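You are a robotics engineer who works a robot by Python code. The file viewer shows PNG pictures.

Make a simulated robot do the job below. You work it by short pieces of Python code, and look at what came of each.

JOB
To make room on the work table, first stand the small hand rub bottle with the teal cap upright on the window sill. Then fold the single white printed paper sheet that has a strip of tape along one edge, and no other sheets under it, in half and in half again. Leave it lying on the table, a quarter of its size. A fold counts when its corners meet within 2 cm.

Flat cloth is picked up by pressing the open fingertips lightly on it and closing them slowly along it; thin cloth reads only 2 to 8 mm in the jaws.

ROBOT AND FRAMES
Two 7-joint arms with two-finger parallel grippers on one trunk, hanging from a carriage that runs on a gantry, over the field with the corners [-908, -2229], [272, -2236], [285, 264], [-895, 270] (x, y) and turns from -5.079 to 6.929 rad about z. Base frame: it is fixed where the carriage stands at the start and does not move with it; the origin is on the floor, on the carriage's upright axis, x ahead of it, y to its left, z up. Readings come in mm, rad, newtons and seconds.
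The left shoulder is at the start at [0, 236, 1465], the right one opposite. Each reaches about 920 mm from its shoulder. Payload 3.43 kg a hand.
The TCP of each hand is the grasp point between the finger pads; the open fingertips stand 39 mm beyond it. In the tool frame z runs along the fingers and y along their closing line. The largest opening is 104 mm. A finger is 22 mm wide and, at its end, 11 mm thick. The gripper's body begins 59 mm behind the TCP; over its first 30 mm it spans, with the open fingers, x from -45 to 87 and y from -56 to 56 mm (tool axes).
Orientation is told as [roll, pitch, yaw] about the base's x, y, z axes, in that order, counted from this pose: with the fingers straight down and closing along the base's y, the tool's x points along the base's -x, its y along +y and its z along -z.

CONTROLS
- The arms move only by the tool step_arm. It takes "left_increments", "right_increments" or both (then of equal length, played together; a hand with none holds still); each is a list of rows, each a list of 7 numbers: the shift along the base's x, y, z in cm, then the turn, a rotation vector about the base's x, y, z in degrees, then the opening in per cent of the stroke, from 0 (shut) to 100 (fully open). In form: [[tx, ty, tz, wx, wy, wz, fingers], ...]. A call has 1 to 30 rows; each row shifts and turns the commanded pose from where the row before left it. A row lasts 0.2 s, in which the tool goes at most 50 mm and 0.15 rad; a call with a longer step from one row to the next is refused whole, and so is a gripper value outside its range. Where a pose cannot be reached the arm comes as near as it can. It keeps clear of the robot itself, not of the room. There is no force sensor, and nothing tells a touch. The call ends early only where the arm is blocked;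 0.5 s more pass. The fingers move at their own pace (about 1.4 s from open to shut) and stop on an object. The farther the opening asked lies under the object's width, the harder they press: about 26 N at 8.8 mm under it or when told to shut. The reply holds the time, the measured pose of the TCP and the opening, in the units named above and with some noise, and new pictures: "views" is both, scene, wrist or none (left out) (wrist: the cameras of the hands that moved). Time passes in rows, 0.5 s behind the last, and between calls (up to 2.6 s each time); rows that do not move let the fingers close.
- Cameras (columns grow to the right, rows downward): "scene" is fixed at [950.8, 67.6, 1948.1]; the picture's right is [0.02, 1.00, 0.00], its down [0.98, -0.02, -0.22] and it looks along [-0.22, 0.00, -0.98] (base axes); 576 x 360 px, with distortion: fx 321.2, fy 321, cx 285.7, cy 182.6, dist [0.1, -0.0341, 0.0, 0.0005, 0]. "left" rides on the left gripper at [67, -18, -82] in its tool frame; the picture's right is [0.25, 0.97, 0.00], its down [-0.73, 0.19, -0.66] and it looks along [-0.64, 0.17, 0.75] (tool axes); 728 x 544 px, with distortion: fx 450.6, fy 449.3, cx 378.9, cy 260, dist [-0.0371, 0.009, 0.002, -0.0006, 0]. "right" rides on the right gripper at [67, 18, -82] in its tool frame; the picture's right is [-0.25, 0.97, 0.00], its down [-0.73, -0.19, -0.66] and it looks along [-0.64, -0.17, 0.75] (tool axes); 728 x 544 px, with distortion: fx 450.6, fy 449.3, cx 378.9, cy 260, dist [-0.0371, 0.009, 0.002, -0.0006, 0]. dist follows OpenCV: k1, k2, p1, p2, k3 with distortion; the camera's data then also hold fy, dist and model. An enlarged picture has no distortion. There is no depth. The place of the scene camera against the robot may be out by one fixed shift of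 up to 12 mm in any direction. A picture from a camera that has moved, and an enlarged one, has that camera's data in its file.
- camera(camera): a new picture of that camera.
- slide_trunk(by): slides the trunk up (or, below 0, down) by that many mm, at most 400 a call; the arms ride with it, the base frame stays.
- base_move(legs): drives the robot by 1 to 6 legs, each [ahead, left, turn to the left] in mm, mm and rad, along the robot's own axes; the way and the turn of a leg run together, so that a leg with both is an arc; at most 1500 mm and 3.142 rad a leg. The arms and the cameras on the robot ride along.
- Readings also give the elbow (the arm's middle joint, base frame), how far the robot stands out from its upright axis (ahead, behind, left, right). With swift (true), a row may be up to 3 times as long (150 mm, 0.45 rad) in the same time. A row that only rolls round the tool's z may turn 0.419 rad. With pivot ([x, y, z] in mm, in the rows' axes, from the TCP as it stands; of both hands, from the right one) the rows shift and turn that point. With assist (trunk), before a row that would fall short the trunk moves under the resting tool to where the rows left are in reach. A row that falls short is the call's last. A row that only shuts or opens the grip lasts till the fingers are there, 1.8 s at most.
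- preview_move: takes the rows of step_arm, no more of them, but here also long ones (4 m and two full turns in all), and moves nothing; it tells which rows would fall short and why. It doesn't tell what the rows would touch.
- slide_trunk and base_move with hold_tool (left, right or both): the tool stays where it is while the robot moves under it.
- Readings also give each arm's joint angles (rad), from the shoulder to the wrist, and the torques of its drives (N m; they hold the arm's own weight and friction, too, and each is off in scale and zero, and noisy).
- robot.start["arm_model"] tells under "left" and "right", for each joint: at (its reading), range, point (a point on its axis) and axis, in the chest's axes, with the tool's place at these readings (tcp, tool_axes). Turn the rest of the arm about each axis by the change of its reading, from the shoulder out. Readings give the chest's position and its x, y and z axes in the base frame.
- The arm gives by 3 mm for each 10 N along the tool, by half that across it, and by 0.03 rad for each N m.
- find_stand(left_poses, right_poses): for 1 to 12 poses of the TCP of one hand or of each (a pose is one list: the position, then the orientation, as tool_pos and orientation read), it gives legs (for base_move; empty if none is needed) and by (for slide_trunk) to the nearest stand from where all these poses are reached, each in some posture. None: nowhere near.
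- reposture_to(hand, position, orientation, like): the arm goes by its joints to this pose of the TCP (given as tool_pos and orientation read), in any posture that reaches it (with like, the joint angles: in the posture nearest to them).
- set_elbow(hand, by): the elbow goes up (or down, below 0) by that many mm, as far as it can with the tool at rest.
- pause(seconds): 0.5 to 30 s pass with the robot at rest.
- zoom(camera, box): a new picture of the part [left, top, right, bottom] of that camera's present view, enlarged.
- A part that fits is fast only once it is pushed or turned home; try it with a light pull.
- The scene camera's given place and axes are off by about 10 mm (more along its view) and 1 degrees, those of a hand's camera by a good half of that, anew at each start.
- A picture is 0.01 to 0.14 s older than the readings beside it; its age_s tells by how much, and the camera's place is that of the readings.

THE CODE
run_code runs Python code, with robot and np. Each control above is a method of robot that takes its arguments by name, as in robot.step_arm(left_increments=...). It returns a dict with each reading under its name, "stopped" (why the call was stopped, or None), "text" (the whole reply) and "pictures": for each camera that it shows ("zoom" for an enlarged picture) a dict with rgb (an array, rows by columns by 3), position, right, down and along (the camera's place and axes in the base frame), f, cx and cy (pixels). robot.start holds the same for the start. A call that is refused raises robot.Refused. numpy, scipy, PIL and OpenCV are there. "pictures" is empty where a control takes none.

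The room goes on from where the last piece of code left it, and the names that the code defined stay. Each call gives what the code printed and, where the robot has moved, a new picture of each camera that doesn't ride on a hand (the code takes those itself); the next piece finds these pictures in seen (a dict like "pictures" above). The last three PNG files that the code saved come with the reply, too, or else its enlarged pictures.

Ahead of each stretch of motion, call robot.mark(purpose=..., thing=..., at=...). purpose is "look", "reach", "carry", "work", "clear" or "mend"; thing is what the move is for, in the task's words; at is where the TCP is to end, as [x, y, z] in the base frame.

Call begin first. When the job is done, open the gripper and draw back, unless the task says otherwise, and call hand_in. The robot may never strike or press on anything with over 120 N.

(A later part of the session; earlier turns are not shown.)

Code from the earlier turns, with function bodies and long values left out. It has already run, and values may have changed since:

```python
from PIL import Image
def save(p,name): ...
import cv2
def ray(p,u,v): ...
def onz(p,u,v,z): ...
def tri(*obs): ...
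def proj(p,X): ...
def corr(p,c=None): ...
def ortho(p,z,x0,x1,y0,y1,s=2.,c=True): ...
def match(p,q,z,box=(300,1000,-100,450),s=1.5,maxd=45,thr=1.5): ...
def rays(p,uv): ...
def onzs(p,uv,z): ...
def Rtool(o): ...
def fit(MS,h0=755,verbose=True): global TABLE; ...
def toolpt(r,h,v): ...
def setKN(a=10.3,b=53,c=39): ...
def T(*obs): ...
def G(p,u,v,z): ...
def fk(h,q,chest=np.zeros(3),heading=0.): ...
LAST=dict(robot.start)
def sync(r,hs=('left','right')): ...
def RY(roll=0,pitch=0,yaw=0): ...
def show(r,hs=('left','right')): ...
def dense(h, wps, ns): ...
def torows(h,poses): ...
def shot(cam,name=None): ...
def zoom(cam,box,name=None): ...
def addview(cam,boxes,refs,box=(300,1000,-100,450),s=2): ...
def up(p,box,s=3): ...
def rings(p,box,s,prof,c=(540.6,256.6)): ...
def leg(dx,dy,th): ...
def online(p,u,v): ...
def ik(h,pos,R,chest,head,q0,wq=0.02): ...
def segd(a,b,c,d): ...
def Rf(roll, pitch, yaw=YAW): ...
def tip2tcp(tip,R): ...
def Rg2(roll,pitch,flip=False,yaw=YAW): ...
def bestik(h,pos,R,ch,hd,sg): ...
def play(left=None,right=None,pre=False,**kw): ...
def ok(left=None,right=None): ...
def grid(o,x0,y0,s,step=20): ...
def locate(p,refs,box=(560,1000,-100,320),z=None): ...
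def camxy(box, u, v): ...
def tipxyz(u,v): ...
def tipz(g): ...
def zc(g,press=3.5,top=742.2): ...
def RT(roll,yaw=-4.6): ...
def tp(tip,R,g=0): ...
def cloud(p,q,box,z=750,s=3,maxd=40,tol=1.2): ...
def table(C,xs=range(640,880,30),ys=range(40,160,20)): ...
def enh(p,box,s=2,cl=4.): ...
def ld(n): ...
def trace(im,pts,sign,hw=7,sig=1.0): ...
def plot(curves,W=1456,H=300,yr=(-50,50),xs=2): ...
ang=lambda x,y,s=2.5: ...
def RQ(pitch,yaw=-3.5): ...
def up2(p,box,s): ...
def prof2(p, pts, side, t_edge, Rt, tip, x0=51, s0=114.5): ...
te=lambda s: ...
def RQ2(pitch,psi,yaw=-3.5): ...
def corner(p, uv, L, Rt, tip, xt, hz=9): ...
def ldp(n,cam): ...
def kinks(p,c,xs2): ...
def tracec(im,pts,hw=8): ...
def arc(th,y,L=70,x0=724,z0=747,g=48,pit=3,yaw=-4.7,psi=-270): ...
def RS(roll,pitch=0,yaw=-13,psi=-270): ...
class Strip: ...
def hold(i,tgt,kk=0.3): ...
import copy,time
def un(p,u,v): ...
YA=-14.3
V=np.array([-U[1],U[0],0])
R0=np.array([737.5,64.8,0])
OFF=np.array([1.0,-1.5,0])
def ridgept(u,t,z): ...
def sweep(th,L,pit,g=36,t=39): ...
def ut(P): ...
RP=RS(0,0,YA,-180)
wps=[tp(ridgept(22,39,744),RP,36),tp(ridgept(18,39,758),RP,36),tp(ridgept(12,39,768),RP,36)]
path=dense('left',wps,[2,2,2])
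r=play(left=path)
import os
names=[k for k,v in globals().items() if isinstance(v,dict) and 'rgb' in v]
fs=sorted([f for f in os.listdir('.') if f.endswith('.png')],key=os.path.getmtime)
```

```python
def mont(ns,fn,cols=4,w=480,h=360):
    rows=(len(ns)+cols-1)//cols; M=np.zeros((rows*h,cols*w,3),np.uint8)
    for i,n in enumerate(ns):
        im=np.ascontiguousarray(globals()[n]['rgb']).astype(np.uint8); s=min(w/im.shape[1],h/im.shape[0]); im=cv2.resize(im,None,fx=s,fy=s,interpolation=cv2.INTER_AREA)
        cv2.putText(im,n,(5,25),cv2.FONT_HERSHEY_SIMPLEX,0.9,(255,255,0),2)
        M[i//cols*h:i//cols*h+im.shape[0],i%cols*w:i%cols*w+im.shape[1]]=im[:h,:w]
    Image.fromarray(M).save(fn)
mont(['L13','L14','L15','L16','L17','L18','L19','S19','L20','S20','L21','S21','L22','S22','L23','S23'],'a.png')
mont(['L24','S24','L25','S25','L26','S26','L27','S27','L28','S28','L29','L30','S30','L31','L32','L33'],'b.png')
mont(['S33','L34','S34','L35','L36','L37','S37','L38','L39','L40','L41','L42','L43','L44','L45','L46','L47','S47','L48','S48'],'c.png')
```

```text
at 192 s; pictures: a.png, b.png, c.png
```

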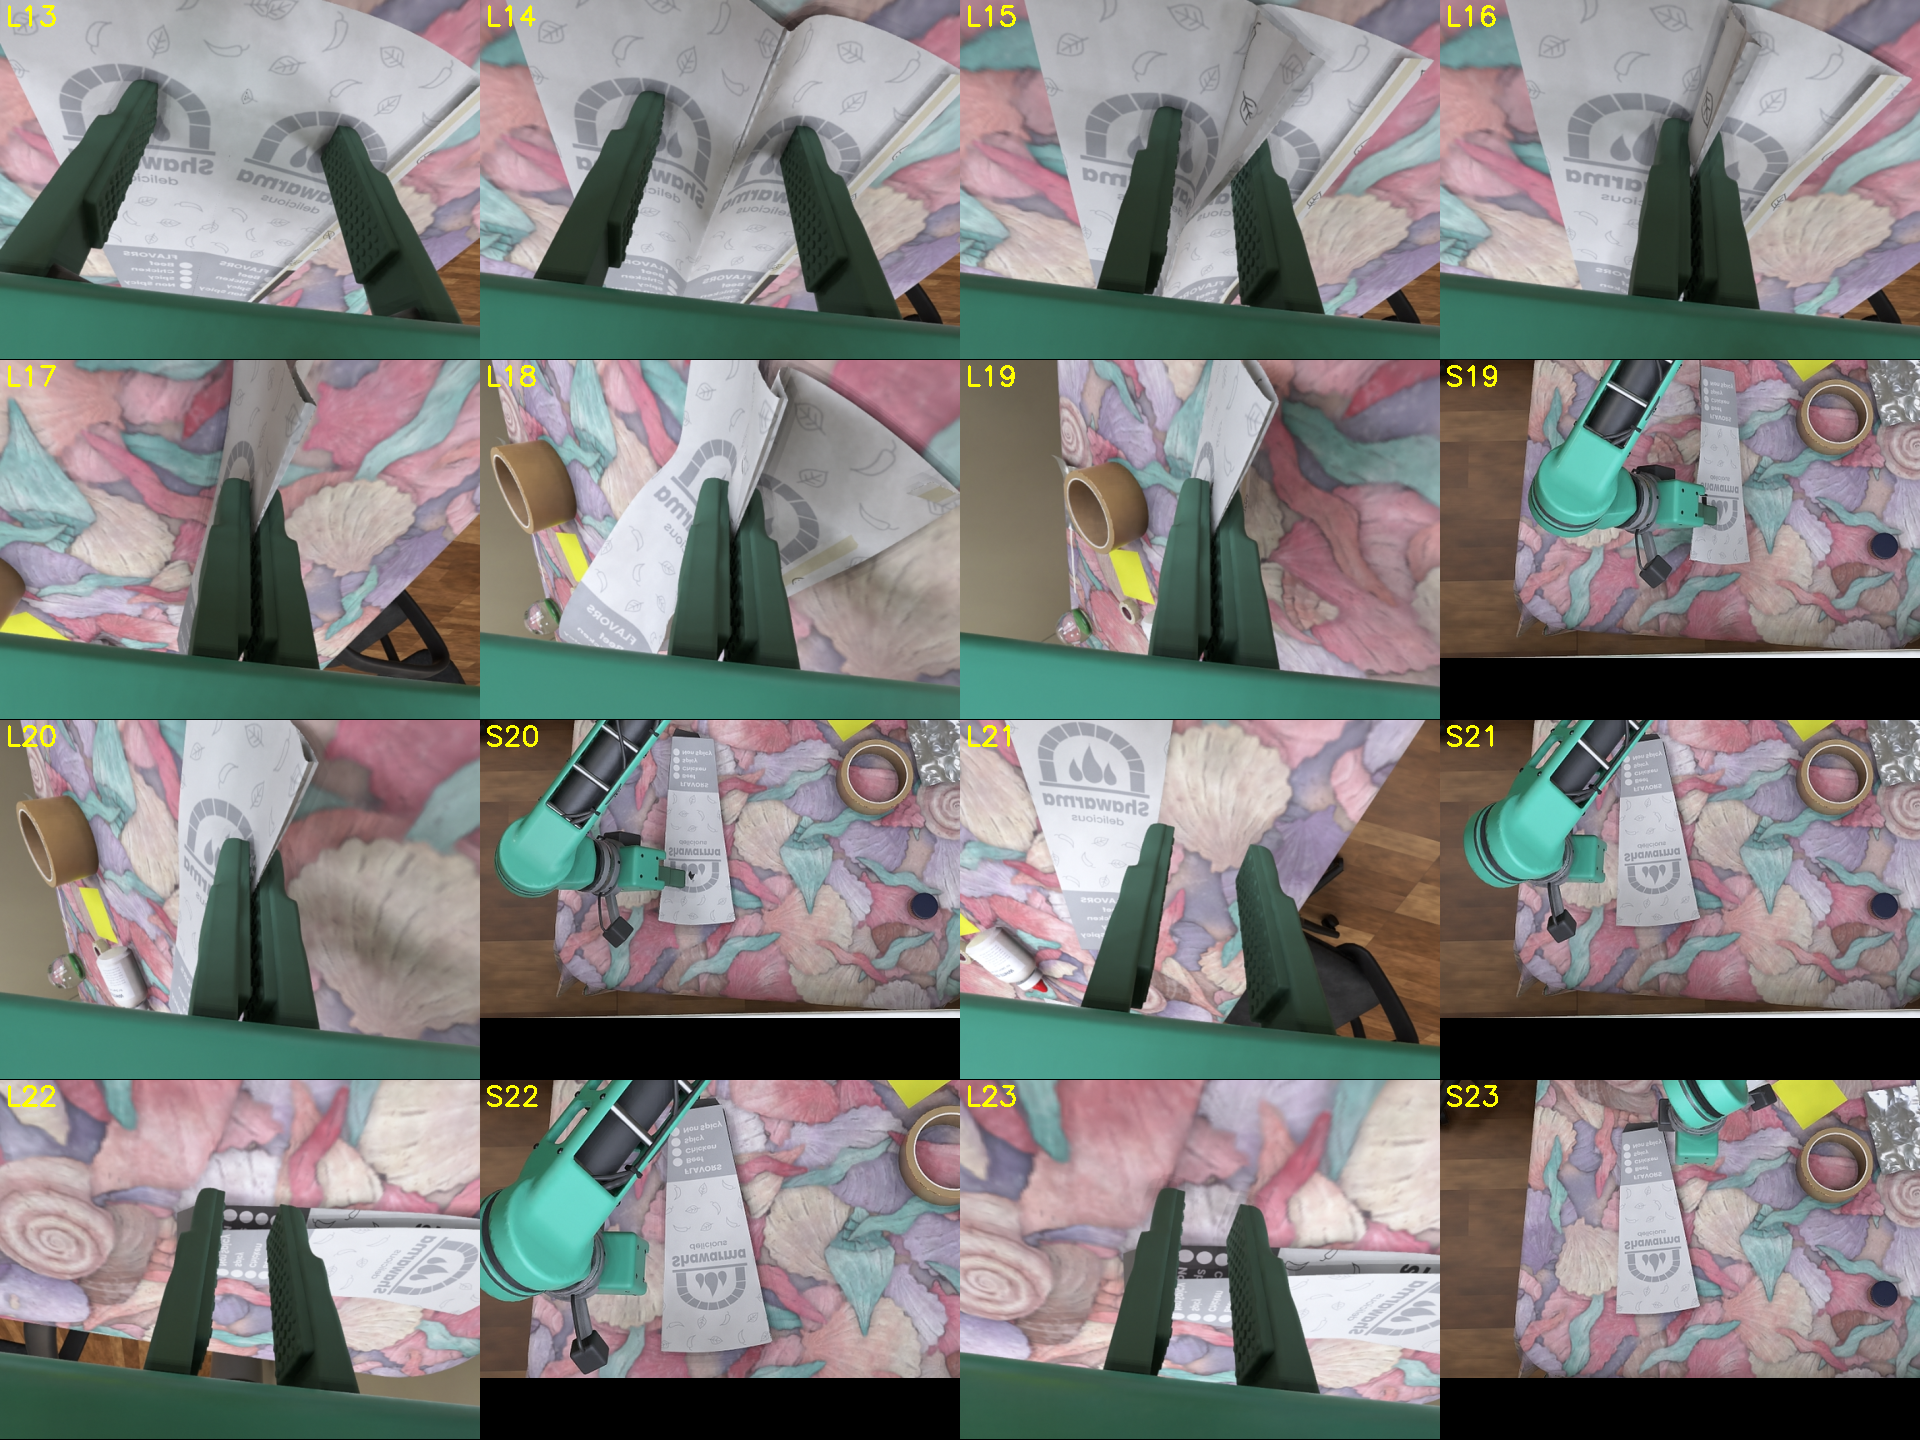

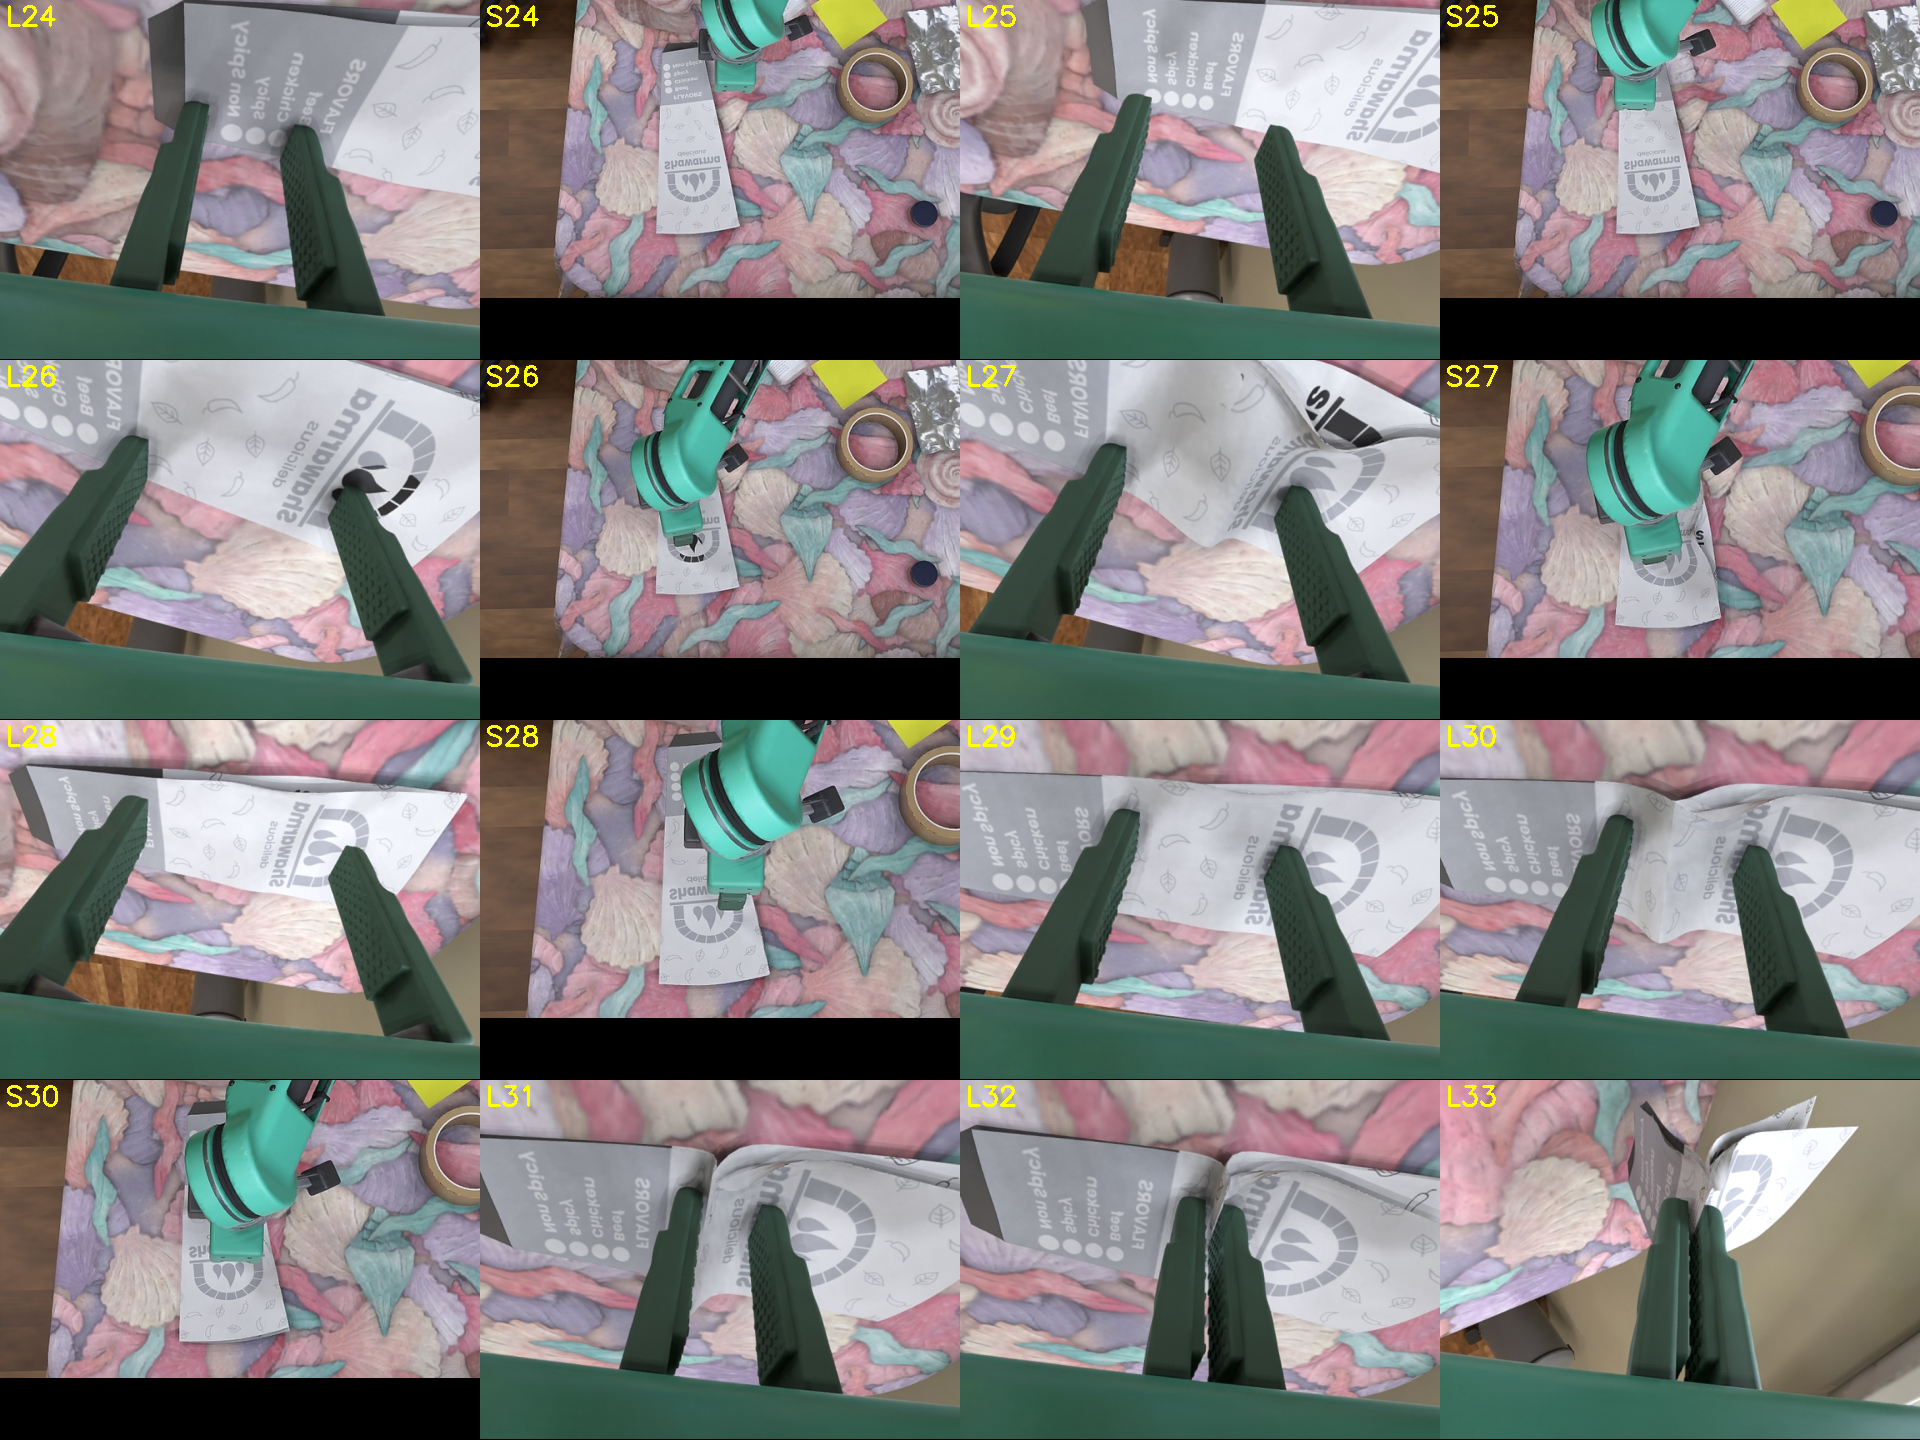

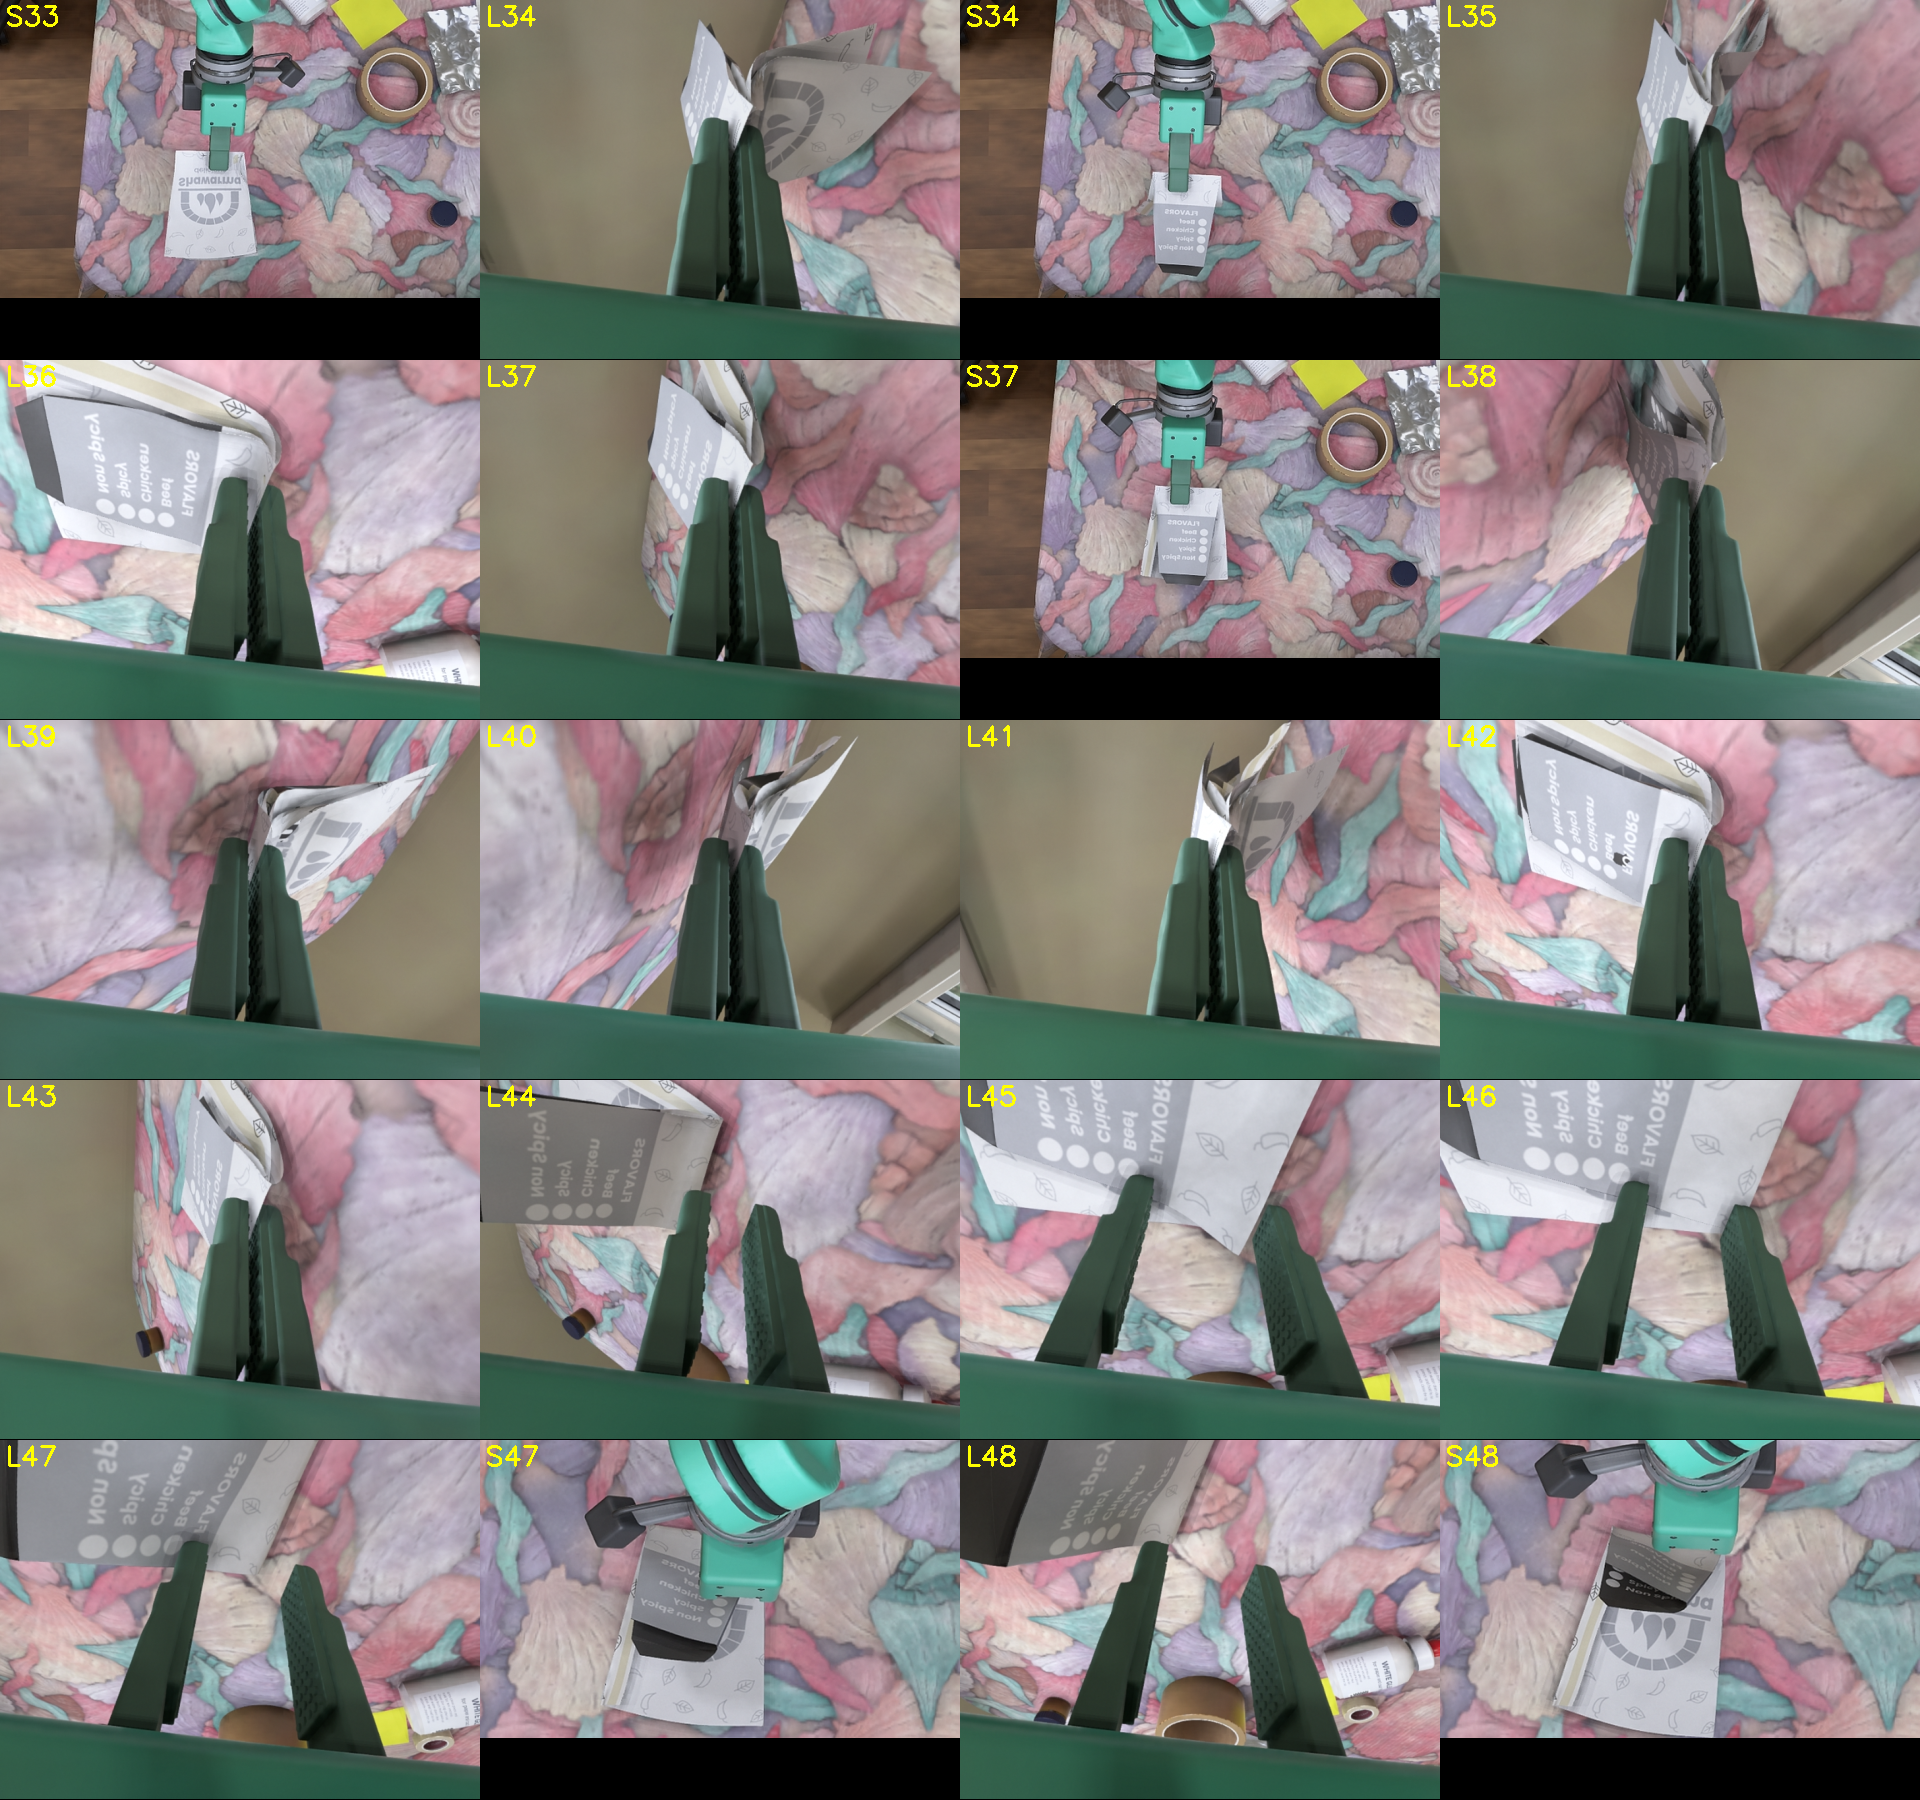

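```python
import matplotlib; matplotlib.use('Agg')
```

```text
Traceback (most recent call last):
  File "code111", line 2, in <module>
    import matplotlib; matplotlib.use('Agg')
    ^^^^^^^^^^^^^^^^^
ModuleNotFoundError: No module named 'matplotlib'
at 192 s; pictures: none, as the robot has not moved
```

```python
class Strip2(Strip):
    def __init__(s,Y,gdeg,c,lip=15):
        Strip.__init__(s,Y,gdeg,0.,apex=120,lip=lip); s.c=c
        s.F=np.linspace(0,1,6,endpoint=False)
    def samp(s,P): return (P[:-1,None,:]+s.F[None,:,None]*(P[1:]-P[:-1])[:,None,:]).reshape(-1,2)
    def E(s,q,ext):
        t=np.tan(np.minimum(np.abs(q),2.3)/2); ex=np.maximum(np.abs(q)-2.3,0)
        return Strip.E(s,q,ext)+s.c*(s.k*(0.5*t*t+ex*2.234*(1+2.234**2)/2)).sum()
def finger(S,xf,zf,tilt=0,kk=0.15):
    # front face at xf (leaning forward by tilt), bottom at zf, 11 thick
    n=np.array([np.cos(np.radians(tilt)),-np.sin(np.radians(tilt))]); m=np.array([-np.sin(np.radians(tilt)),-np.cos(np.radians(tilt))])
    def f(P):
        Q=S.samp(P)-np.array([xf,zf]); a=-(Q@n); b=-(Q@m)
        d=np.maximum(np.minimum(np.minimum(a,b),14-a),0)
        return kk*(d*d).sum()
    return f
def draw(lst,fn):
    im=np.full((len(lst)//3*260+260,3*620,3),255,np.uint8)
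    for i,(t,Ps) in enumerate(lst):
        ox,oy=i%3*620+460,i//3*260+245
        cv2.line(im,(ox-450,oy),(ox+150,oy),(0,0,0),1); cv2.putText(im,t,(ox-450,oy-225),cv2.FONT_HERSHEY_SIMPLEX,0.5,(0,0,0),1)
        for P,c in zip(Ps,[(255,0,0),(0,150,0),(0,0,255),(200,0,200)]):
            cv2.polylines(im,[np.c_[ox+2.2*P[:,0],oy-2.2*P[:,1]].round().astype(np.int32)],False,c,2)
    Image.fromarray(im).save(fn)
t0=time.time(); out=[]
MOD={}
for nm,(Y,gd,c) in dict(A=(80,18,0.0),B=(45,18,0.5),C=(30,18,0.55)).items():
    S=Strip2(Y,gd,c); S.p[5]=np.radians(170-Y); S.q[5]=np.radians(120); S.step(); S.step(); S.rep(nm); MOD[nm]=S
    # prescribed (stuck) crease edge on the arc round the next row
    for lipmax in (110,130,150):
        A=copy.deepcopy(S)
        for ph in np.linspace(25,lipmax,7):
            A.step(hold(6,np.array([-106-21.2*np.cos(np.radians(ph)),21.2*np.sin(np.radians(ph))])))
        P1=A.pts(A.q); A.rep('  arc %d'%lipmax); A.step(); A.rep('     rel'); out.append((nm+' arc %d'%lipmax,[P1,A.pts(A.q)]))
draw(out,'a.png'); print(time.time()-t0)
```

```text
A q [ -0.  -0.  17. 100.   7.   4.   2.] set [ 0.  0. 15. 90.  0.  0.  0.] tip [-60.  97.] H 97.0 apex [-126.    6.]
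  arc 110 q [ -0.   1. 109.  88.  -5.  -6.  -5.] set [ 0.  0. 29. 90.  0.  0.  0.] tip [12.  4.] H 20.0 apex [-99.  20.]
     rel q [ -0.   0.  39. 106.  11.   7.   3.] set [ 0.  0. 29. 90.  0.  0.  0.] tip [-18.  52.] H 52.0 apex [-123.   13.]
  arc 130 q [ -0.   0. 129.  73. -14.  -9.  -0.] set [ 0.  0. 49. 90.  0.  0.  0.] tip [18.  4.] H 16.0 apex [-92.  16.]
     rel q [  0.   4.  63. 107.  11.   7.   3.] set [ 0.  0. 49. 90.  0.  0.  0.] tip [-4.  4.] H 23.0 apex [-114.   21.]
  arc 150 q [ -0.   0. 149.  48. -17.  -0.   0.] set [ 0.  0. 69. 90.  0.  0.  0.] tip [24.  4.] H 11.0 apex [-88.  11.]
     rel q [ -0.   2.  79. 102.   6.   3.   0.] set [ 0.  0. 69. 90.  0.  0.  0.] tip [2. 4.] H 22.0 apex [-109.   22.]
B q [ 0. -0. 13. 96.  5.  3.  1.] set [  0.   0.  15. 125.   0.   0.   0.] tip [-80. 107.] H 107.0 apex [-127.    5.]
  arc 110 q [ -0.   1. 109.  90.  -7.  -7.  -5.] set [  0.   0.  64. 125.   0.   0.   0.] tip [12.  4.] H 20.0 apex [-99.  20.]
     rel q [  0.   4.  65. 101.  11.   6.   3.] set [  0.   0.  64. 125.   0.   0.   0.] tip [-2. 14.] H 25.0 apex [-113.   21.]
  arc 130 q [ -0.   1. 128.  76. -18.  -8.  -0.] set [  0.   0.  83. 121.   0.   0.   0.] tip [18.  4.] H 17.0 apex [-93.  17.]
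     rel q [ 0.  4. 78. 98.  8.  4.  2.] set [  0.   0.  83. 121.   0.   0.   0.] tip [2. 4.] H 23.0 apex [-109.   22.]
  arc 150 q [ -1.   1. 148.  49. -18.  -0.   0.] set [  0.   0. 103.  94.   0.   0.   0.] tip [24.  4.] H 11.0 apex [-88.  11.]
     rel q [ 0.  5. 90. 85.  8.  4.  2.] set [  0.   0. 103.  94.   0.   0.   0.] tip [7. 4.] H 23.0 apex [-104.   23.]
C q [ 0. -0. 11. 93.  3.  2.  1.] set [  0.   0.  15. 123.   0.   0.   0.] tip [-91. 111.] H 111.0 apex [-127.    4.]
  arc 110 q [ -0.   1. 109.  87.  -4.  -5.  -5.] set [  0.   0.  79. 117.   0.   0.   0.] tip [12.  4.] H 20.0 apex [-99.  20.]
     rel q [ 0.  5. 75. 96. 10.  6.  3.] set [  0.   0.  79. 117.   0.   0.   0.] tip [1. 4.] H 24.0 apex [-109.   23.]
  arc 130 q [ -0.   1. 129.  71. -10.  -7.  -2.] set [  0.   0.  99. 101.   0.   0.   0.] tip [19.  4.] H 17.0 apex [-93.  17.]
     rel q [ 0.  5. 86. 88.  9.  5.  2.] set [  0.   0.  99. 101.   0.   0.   0.] tip [5. 4.] H 24.0 apex [-105.   23.]
  arc 150 q [ -1.   1. 148.  46. -13.  -3.   0.] set [  0.   0. 118.  76.   0.   0.   0.] tip [24.  4.] H 11.0 apex [-88.  11.]
     rel q [ 0.  7. 96. 74. 10.  5.  2.] set [  0.   0. 118.  76.   0.   0.   0.] tip [10.  4.] H 24.0 apex [-101.   23.]
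4.996093511581421
at 192 s; pictures: a.png
```

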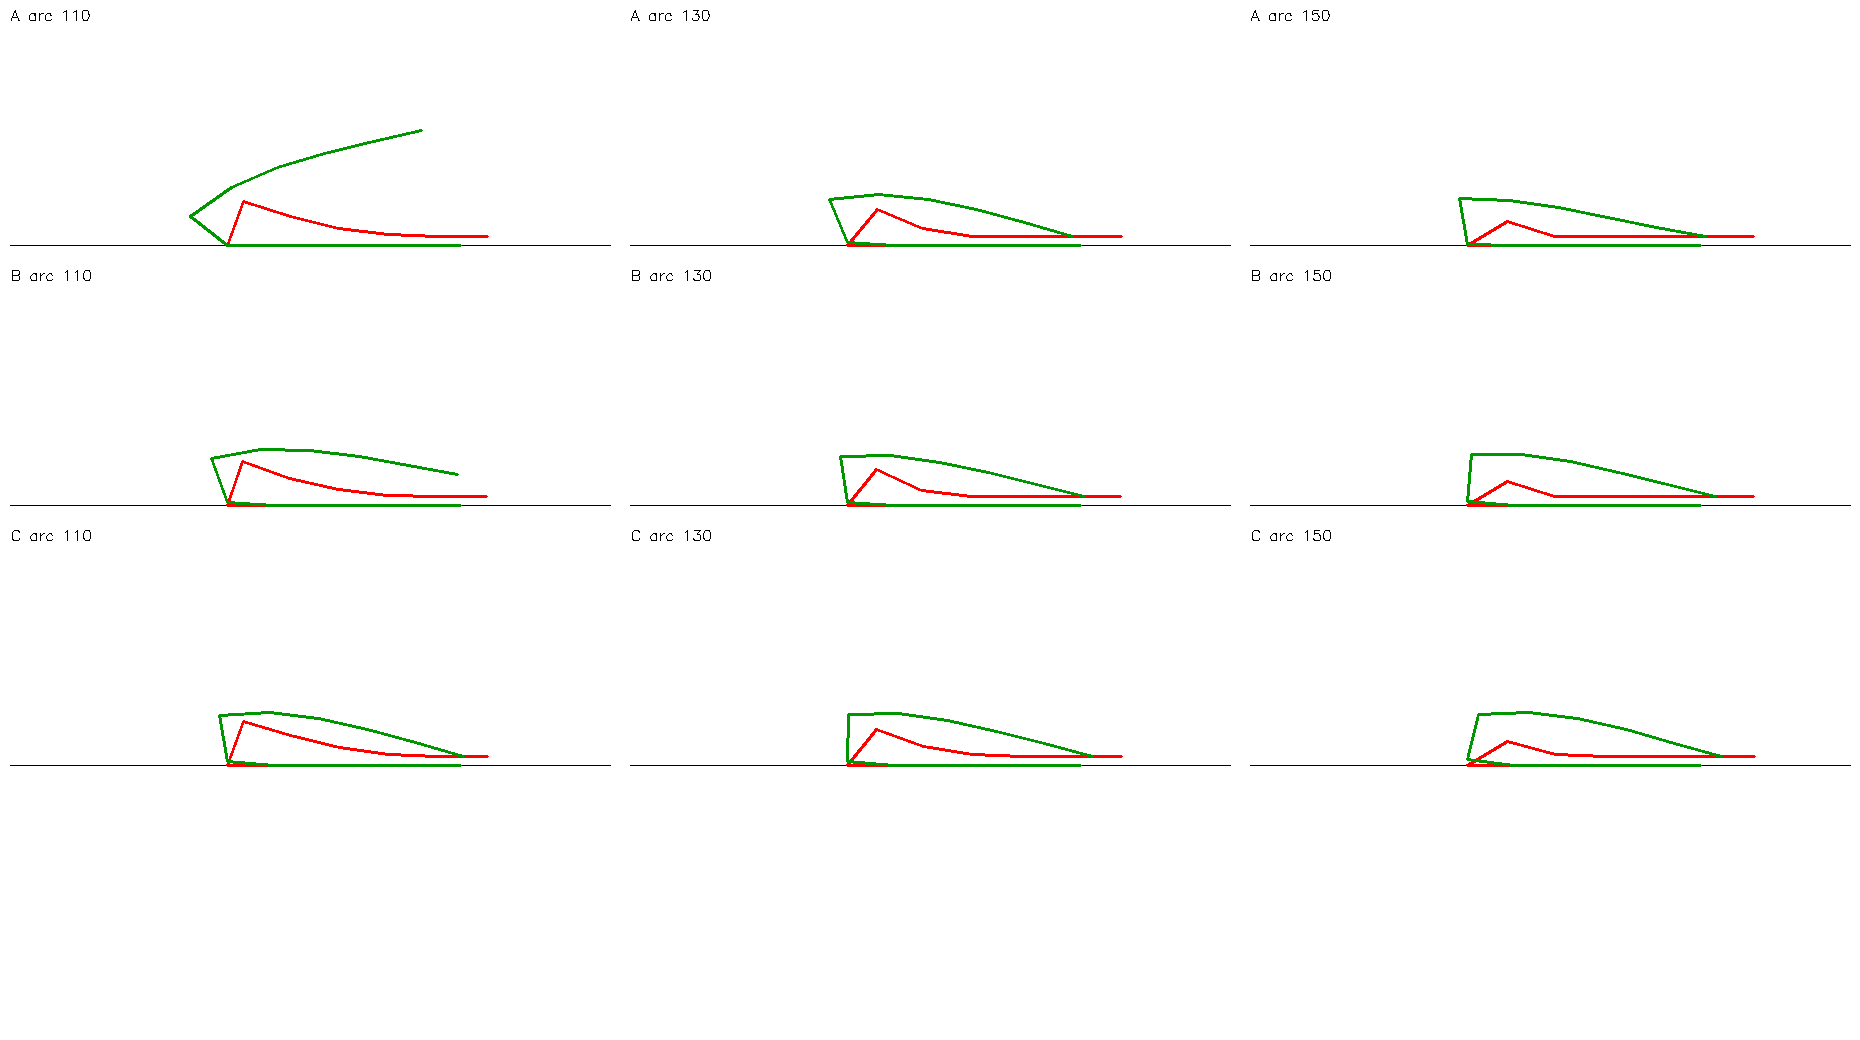

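```python
PSR=8.; YH=YA+PSR
wps=[tp(ridgept(-14,48,781),RS(0,16,YA,-176),42),
     tp(ridgept(-27,88,788),RS(0,14,YA,-135),62),
     tp(ridgept(-8,104,784),RS(0,6,YH,-104),85),
     tp(ridgept(24,90,770),RS(0,0,YH,-90),100)]
path=dense('left',wps,[3,6,5,4])
rows=np.array(torows('left',path)); print(np.linalg.norm(rows[:,3:6],axis=1).round(1))
def squeeze(w,zr,zf=739.3,up=98.,tpn=85.,yh=None):
    yh=YH if yh is None else yh
    b=np.arcsin((zr-742)/(w+7)); d=np.array([np.cos(np.radians(yh))*np.cos(b),np.sin(np.radians(yh))*np.cos(b),-np.sin(b)])
    dh=np.array([np.cos(np.radians(yh)),np.sin(np.radians(yh)),0])
    low=ridgept(up,tpn,zf)+7*dh
    return tp(low-(7+w/2)*d,RS(0,-np.degrees(b),yh,-90),w/1.04)
test=path+[squeeze(104,744),squeeze(90,755),squeeze(78,759),squeeze(62,751)]
if ok(left=test):
    robot.mark(purpose='reach',thing='crease of the second fold',at=[float(x) for x in path[-1][0]])
    r=play(left=path)
    L54=shot('left','L54.png'); Z54=zoom('scene',[270,176,324,230],'Z54.png')
```

```text
[5.5 5.5 5.5 6.8 6.8 6.8 6.8 6.8 6.8 7.9 7.9 7.9 7.9 7.9 3.8 3.8 3.8 3.8]
every row is in reach
t 195.6 stopped None base [270.9, 75.1, -0.513] chest [269.8, 76.9, 1263.8]
left [782.7, 148.2, 807.4] [  0.2  -0.1 -95.9] w 104.3 elbow [427.6, 267.6, 974.3] q [ 0.19 -0.3   0.67  1.44  2.33  2.26  0.97] tau [-0.27, 8.73, 13.17, 11.97, 0.19, 0.0, -0.14]
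at 196 s; pictures: scene, L54.png, Z54.png
```

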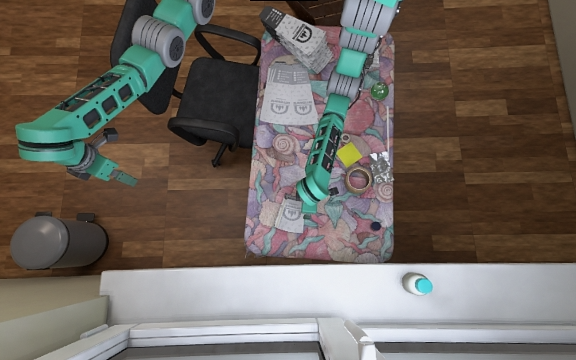

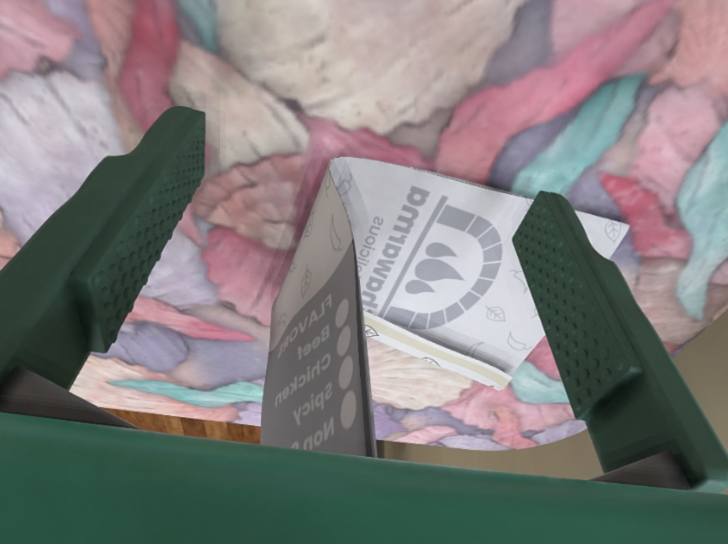

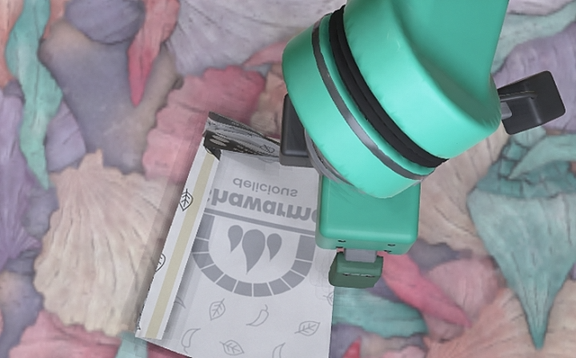

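```python
ZL54=zoom('left',[250,130,450,330],'ZL54.png'); ZL54b=zoom('left',[240,130,660,470],'ZL54b.png'); Z54b=zoom('scene',[283,190,307,206],'Z54b.png')
for nm,(u,v) in dict(foldedend=(332,157),N=(630,222),D=(503,388)).items():
    print(nm,[ut(G(L54,u,v,z)) for z in (742,746,750)])
print('D',T((L54,503,388),(Z54,136,336)))
print('open end',[ut(G(Z54,209,111,z)) for z in (746,850)])
```

```text
foldedend [array([ 11.6,  80. , 742. ]), array([ 11.1,  82.2, 746. ]), array([ 10.6,  84.3, 750. ])]
N [array([136.4,  99.9, 742. ]), array([132.6, 101.5, 746. ]), array([128.8, 103.2, 750. ])]
D [array([156. , -26.2, 742. ]), array([151.7, -21.2, 746. ]), array([147.3, -16.1, 750. ])]
D (array([869.6,  23.4, 757.7]), [1.3, 1.3])
open end [array([  3.5,   2.5, 746. ]), array([ 21.9,   7.2, 850. ])]
at 196 s; pictures: ZL54.png, ZL54b.png, Z54b.png
```

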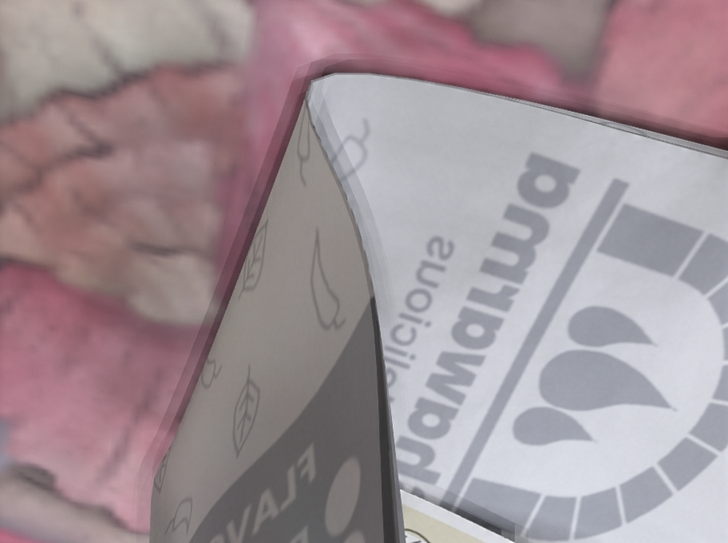

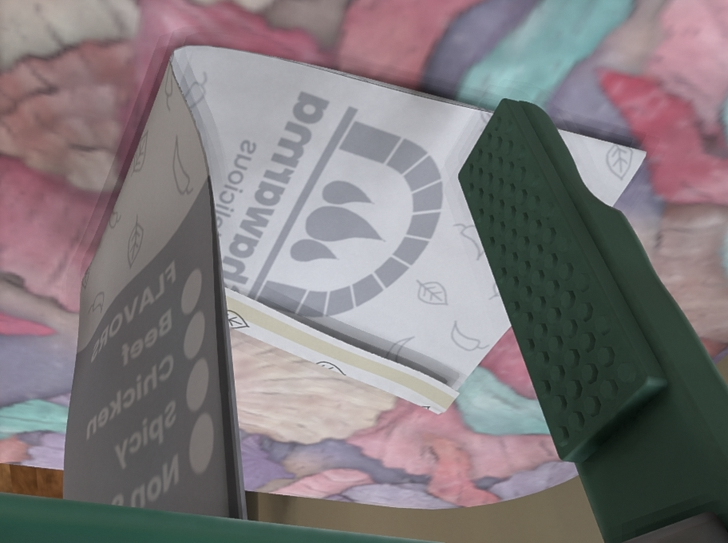

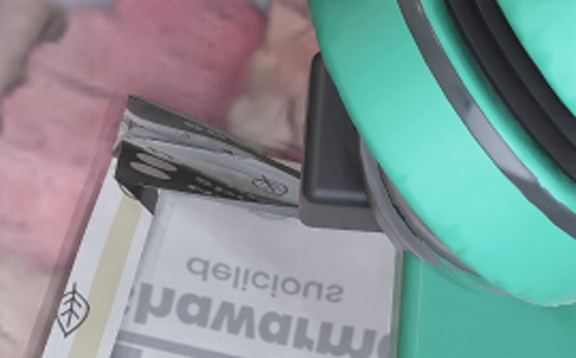

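```python
def rayd(p,u,v):
    q=corr(p); a=G(p,u,v,700.); return np.array(q['position']),a-np.array(q['position'])
def on_t(p,u,v,t):
    o,d=rayd(p,u,v); s=(t-(o-R0)@V)/(d@V); return ut(o+s*d)
pts=[(307,90),(325,140),(345,195),(362,250),(373,300),(382,380),(391,460),(398,535)]
prev=None;Ls=0
for u,v in pts:
    t=80.
    for it in range(6):
        P=on_t(ZL54,u,v,t); L=Ls+(0 if prev is None else np.hypot(P[0]-prev[0],P[2]-prev[2])); t=80-0.153*L
    print(P,round(L,1),None if prev is None else round(np.degrees(np.arctan2(P[2]-prev[2],P[0]-prev[0])),0)); prev=P;Ls=L
print('wide folded edge')
for u,v in [(318,76),(345,72),(400,78),(480,92),(600,122),(720,150)]:
    t=80.
    for it in range(4):
        P=on_t(ZL54,u,v,t); t=80+0.16*(P[0]-11)
    print(P)
print(ut(corr(L54)['position']))
for a,b in [((128,96),(0,0)),((118,150),(0,0)),((155,214),(0,0))]: print([ut(G(Z54b,*a,z)) for z in (746,800,850,865)])
```

```text
[ 10.7  80.  746.7] 0 None
[ 14.2  78.6 755.1] 9.1 67.0
[ 18.   77.2 763.6] 18.4 66.0
[ 21.1  75.8 771.9] 27.3 70.0
[ 23.3  74.6 779.3] 35.0 73.0
[ 25.5  72.9 790.6] 46.5 79.0
[ 27.5  71.3 800.9] 57.0 79.0
[ 29.   69.9 809.8] 66.0 80.0
wide folded edge
[ 11.9  80.1 742.3]
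[ 15.4  80.7 739.7]
[ 23.1  81.9 738. ]
[ 34.6  83.8 737.1]
[ 52.4  86.6 738.2]
[ 70.6  89.6 739. ]
[ -5.4 161.1 891.6]
[array([  3.9,   2.5, 746. ]), array([ 13.4,   5. , 800. ]), array([ 22.2,   7.2, 850. ]), array([ 24.9,   7.9, 865. ])]
[array([ 16.9,   3.1, 746. ]), array([ 25.9,   5.5, 800. ]), array([ 34.2,   7.7, 850. ]), array([ 36.7,   8.4, 865. ])]
[array([ 29.8,  14.8, 746. ]), array([ 38.1,  16.7, 800. ]), array([ 45.9,  18.4, 850. ]), array([ 48.2,  19. , 865. ])]
at 196 s; pictures: none, as the robot has not moved
```

```python
def gapw(p,ref,wref):
    out=[]
    for sgn,(box) in ((-1,None),(1,None)):
        pass
a=[np.ascontiguousarray(globals()[n]['rgb'][130:470,260:500]).astype(np.uint8) for n in ('L17','L20','L33','L41')]
M=np.hstack(a); M=cv2.resize(M,None,fx=2,fy=2,interpolation=cv2.INTER_CUBIC); Image.fromarray(M).save('a.png')
def green(im):
    im=im.astype(int); return (im[...,1]>im[...,0]+12)&(im[...,1]>im[...,2]+3)&(im[...,1]<130)
for n in ('L17','L19','L20','L33','L35','L41','L51','L52'):
    g=green(globals()[n]['rgb']); o=[]
    for row in (300,350,400):
        xs=np.where(g[row,150:620])[0]+150
        runs=np.split(xs,np.where(np.diff(xs)>3)[0]+1); runs=[r for r in runs if len(r)>25]
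        o.append((int(runs[0][0]),int(runs[-1][-1]),int(runs[-1][-1]-runs[0][0])))
    print(n,o)
```

```text
Traceback (most recent call last):
  File "code116", line 15, in <module>
    o.append((int(runs[0][0]),int(runs[-1][-1]),int(runs[-1][-1]-runs[0][0])))
                  ~~~~^^^
IndexError: list index out of range
at 196 s; pictures: a.png
```

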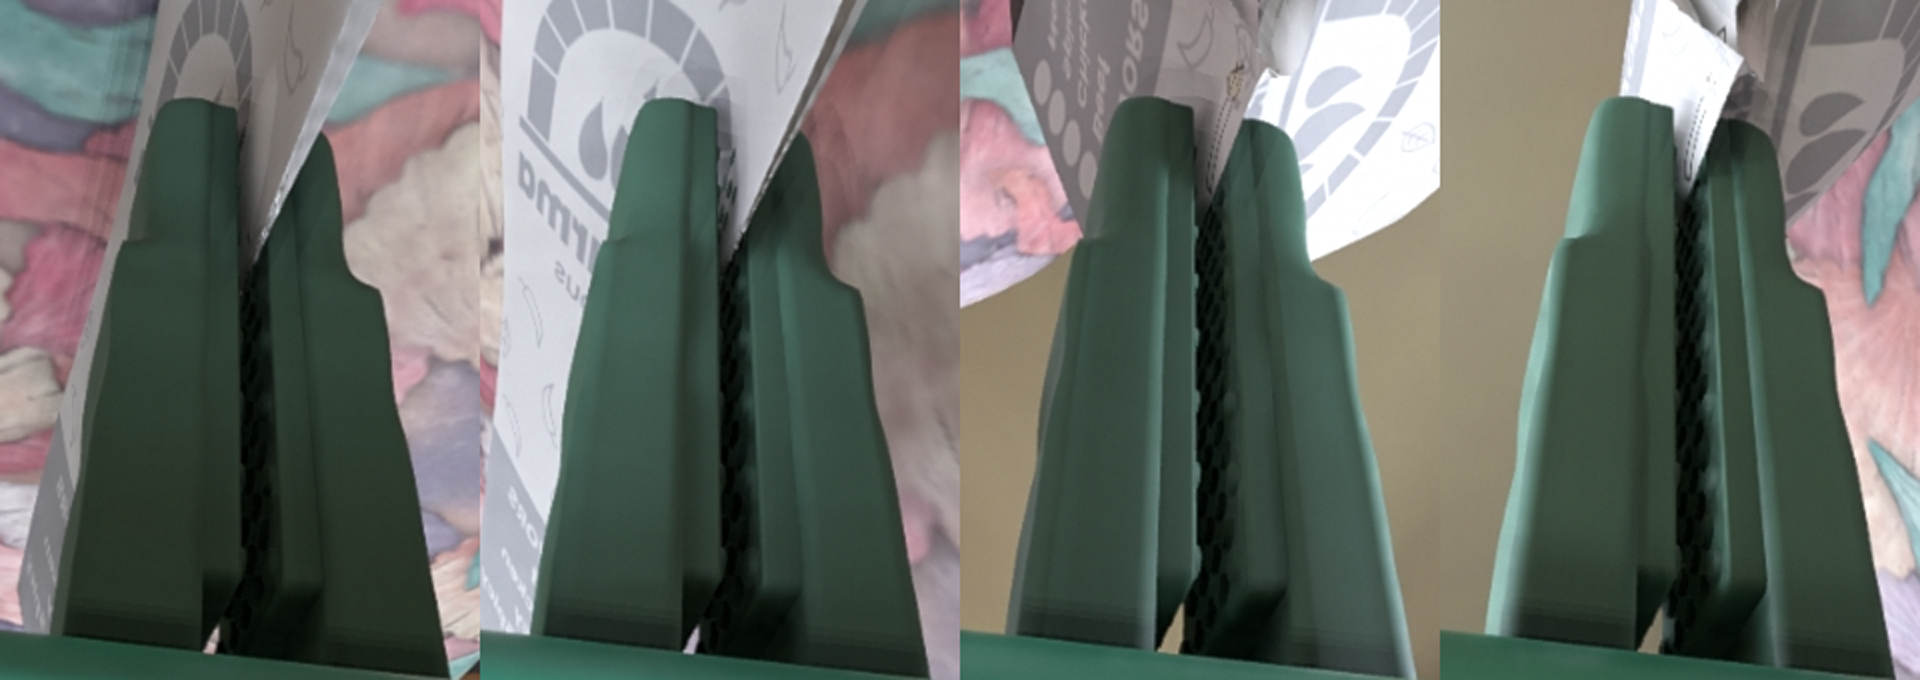

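```python
RH=RS(0,0,YH,-90)
end=squeeze(104,742,zf=744.5,up=108,tpn=86); print(ut(end[0]-OFF))
wps=[tp(ridgept(2,85,768),RH,100),tp(ridgept(14,80,761.5),RH,100),tp(ridgept(35,79,755),RH,100),end]
path=dense('left',wps,[3,2,2,3])
if ok(left=path):
    robot.mark(purpose='mend',thing='second fold of the paper sheet, which springs open',at=[float(x) for x in path[-1][0]])
    r=play(left=path)
    L55=shot('left','L55.png'); Z55=zoom('scene',[270,176,324,230],'Z55.png'); ZL55=zoom('left',[130,60,330,260],'ZL55.png')
    print([ut(toolpt(LAST,'left',[0,s*52,39])) for s in (-1,1)])
```

```text
[ 56.5  78.8 783.5]
every row is in reach
t 198.1 stopped None base [270.9, 75.1, -0.513] chest [269.6, 75.3, 1268.0]
left [810.9, 127.7, 781.6] [  0.3  -0.1 -96. ] w 104.3 elbow [452.4, 256.7, 975.6] q [ 0.17 -0.17  0.58  1.31  2.4   2.13  1.07] tau [-1.25, 12.0, 13.36, 11.56, 0.2, 0.09, -0.16]
[array([  4.3,  71.5, 742.3]), array([107.2,  86.6, 742.9])]
at 198 s; pictures: scene, L55.png, Z55.png, ZL55.png
```

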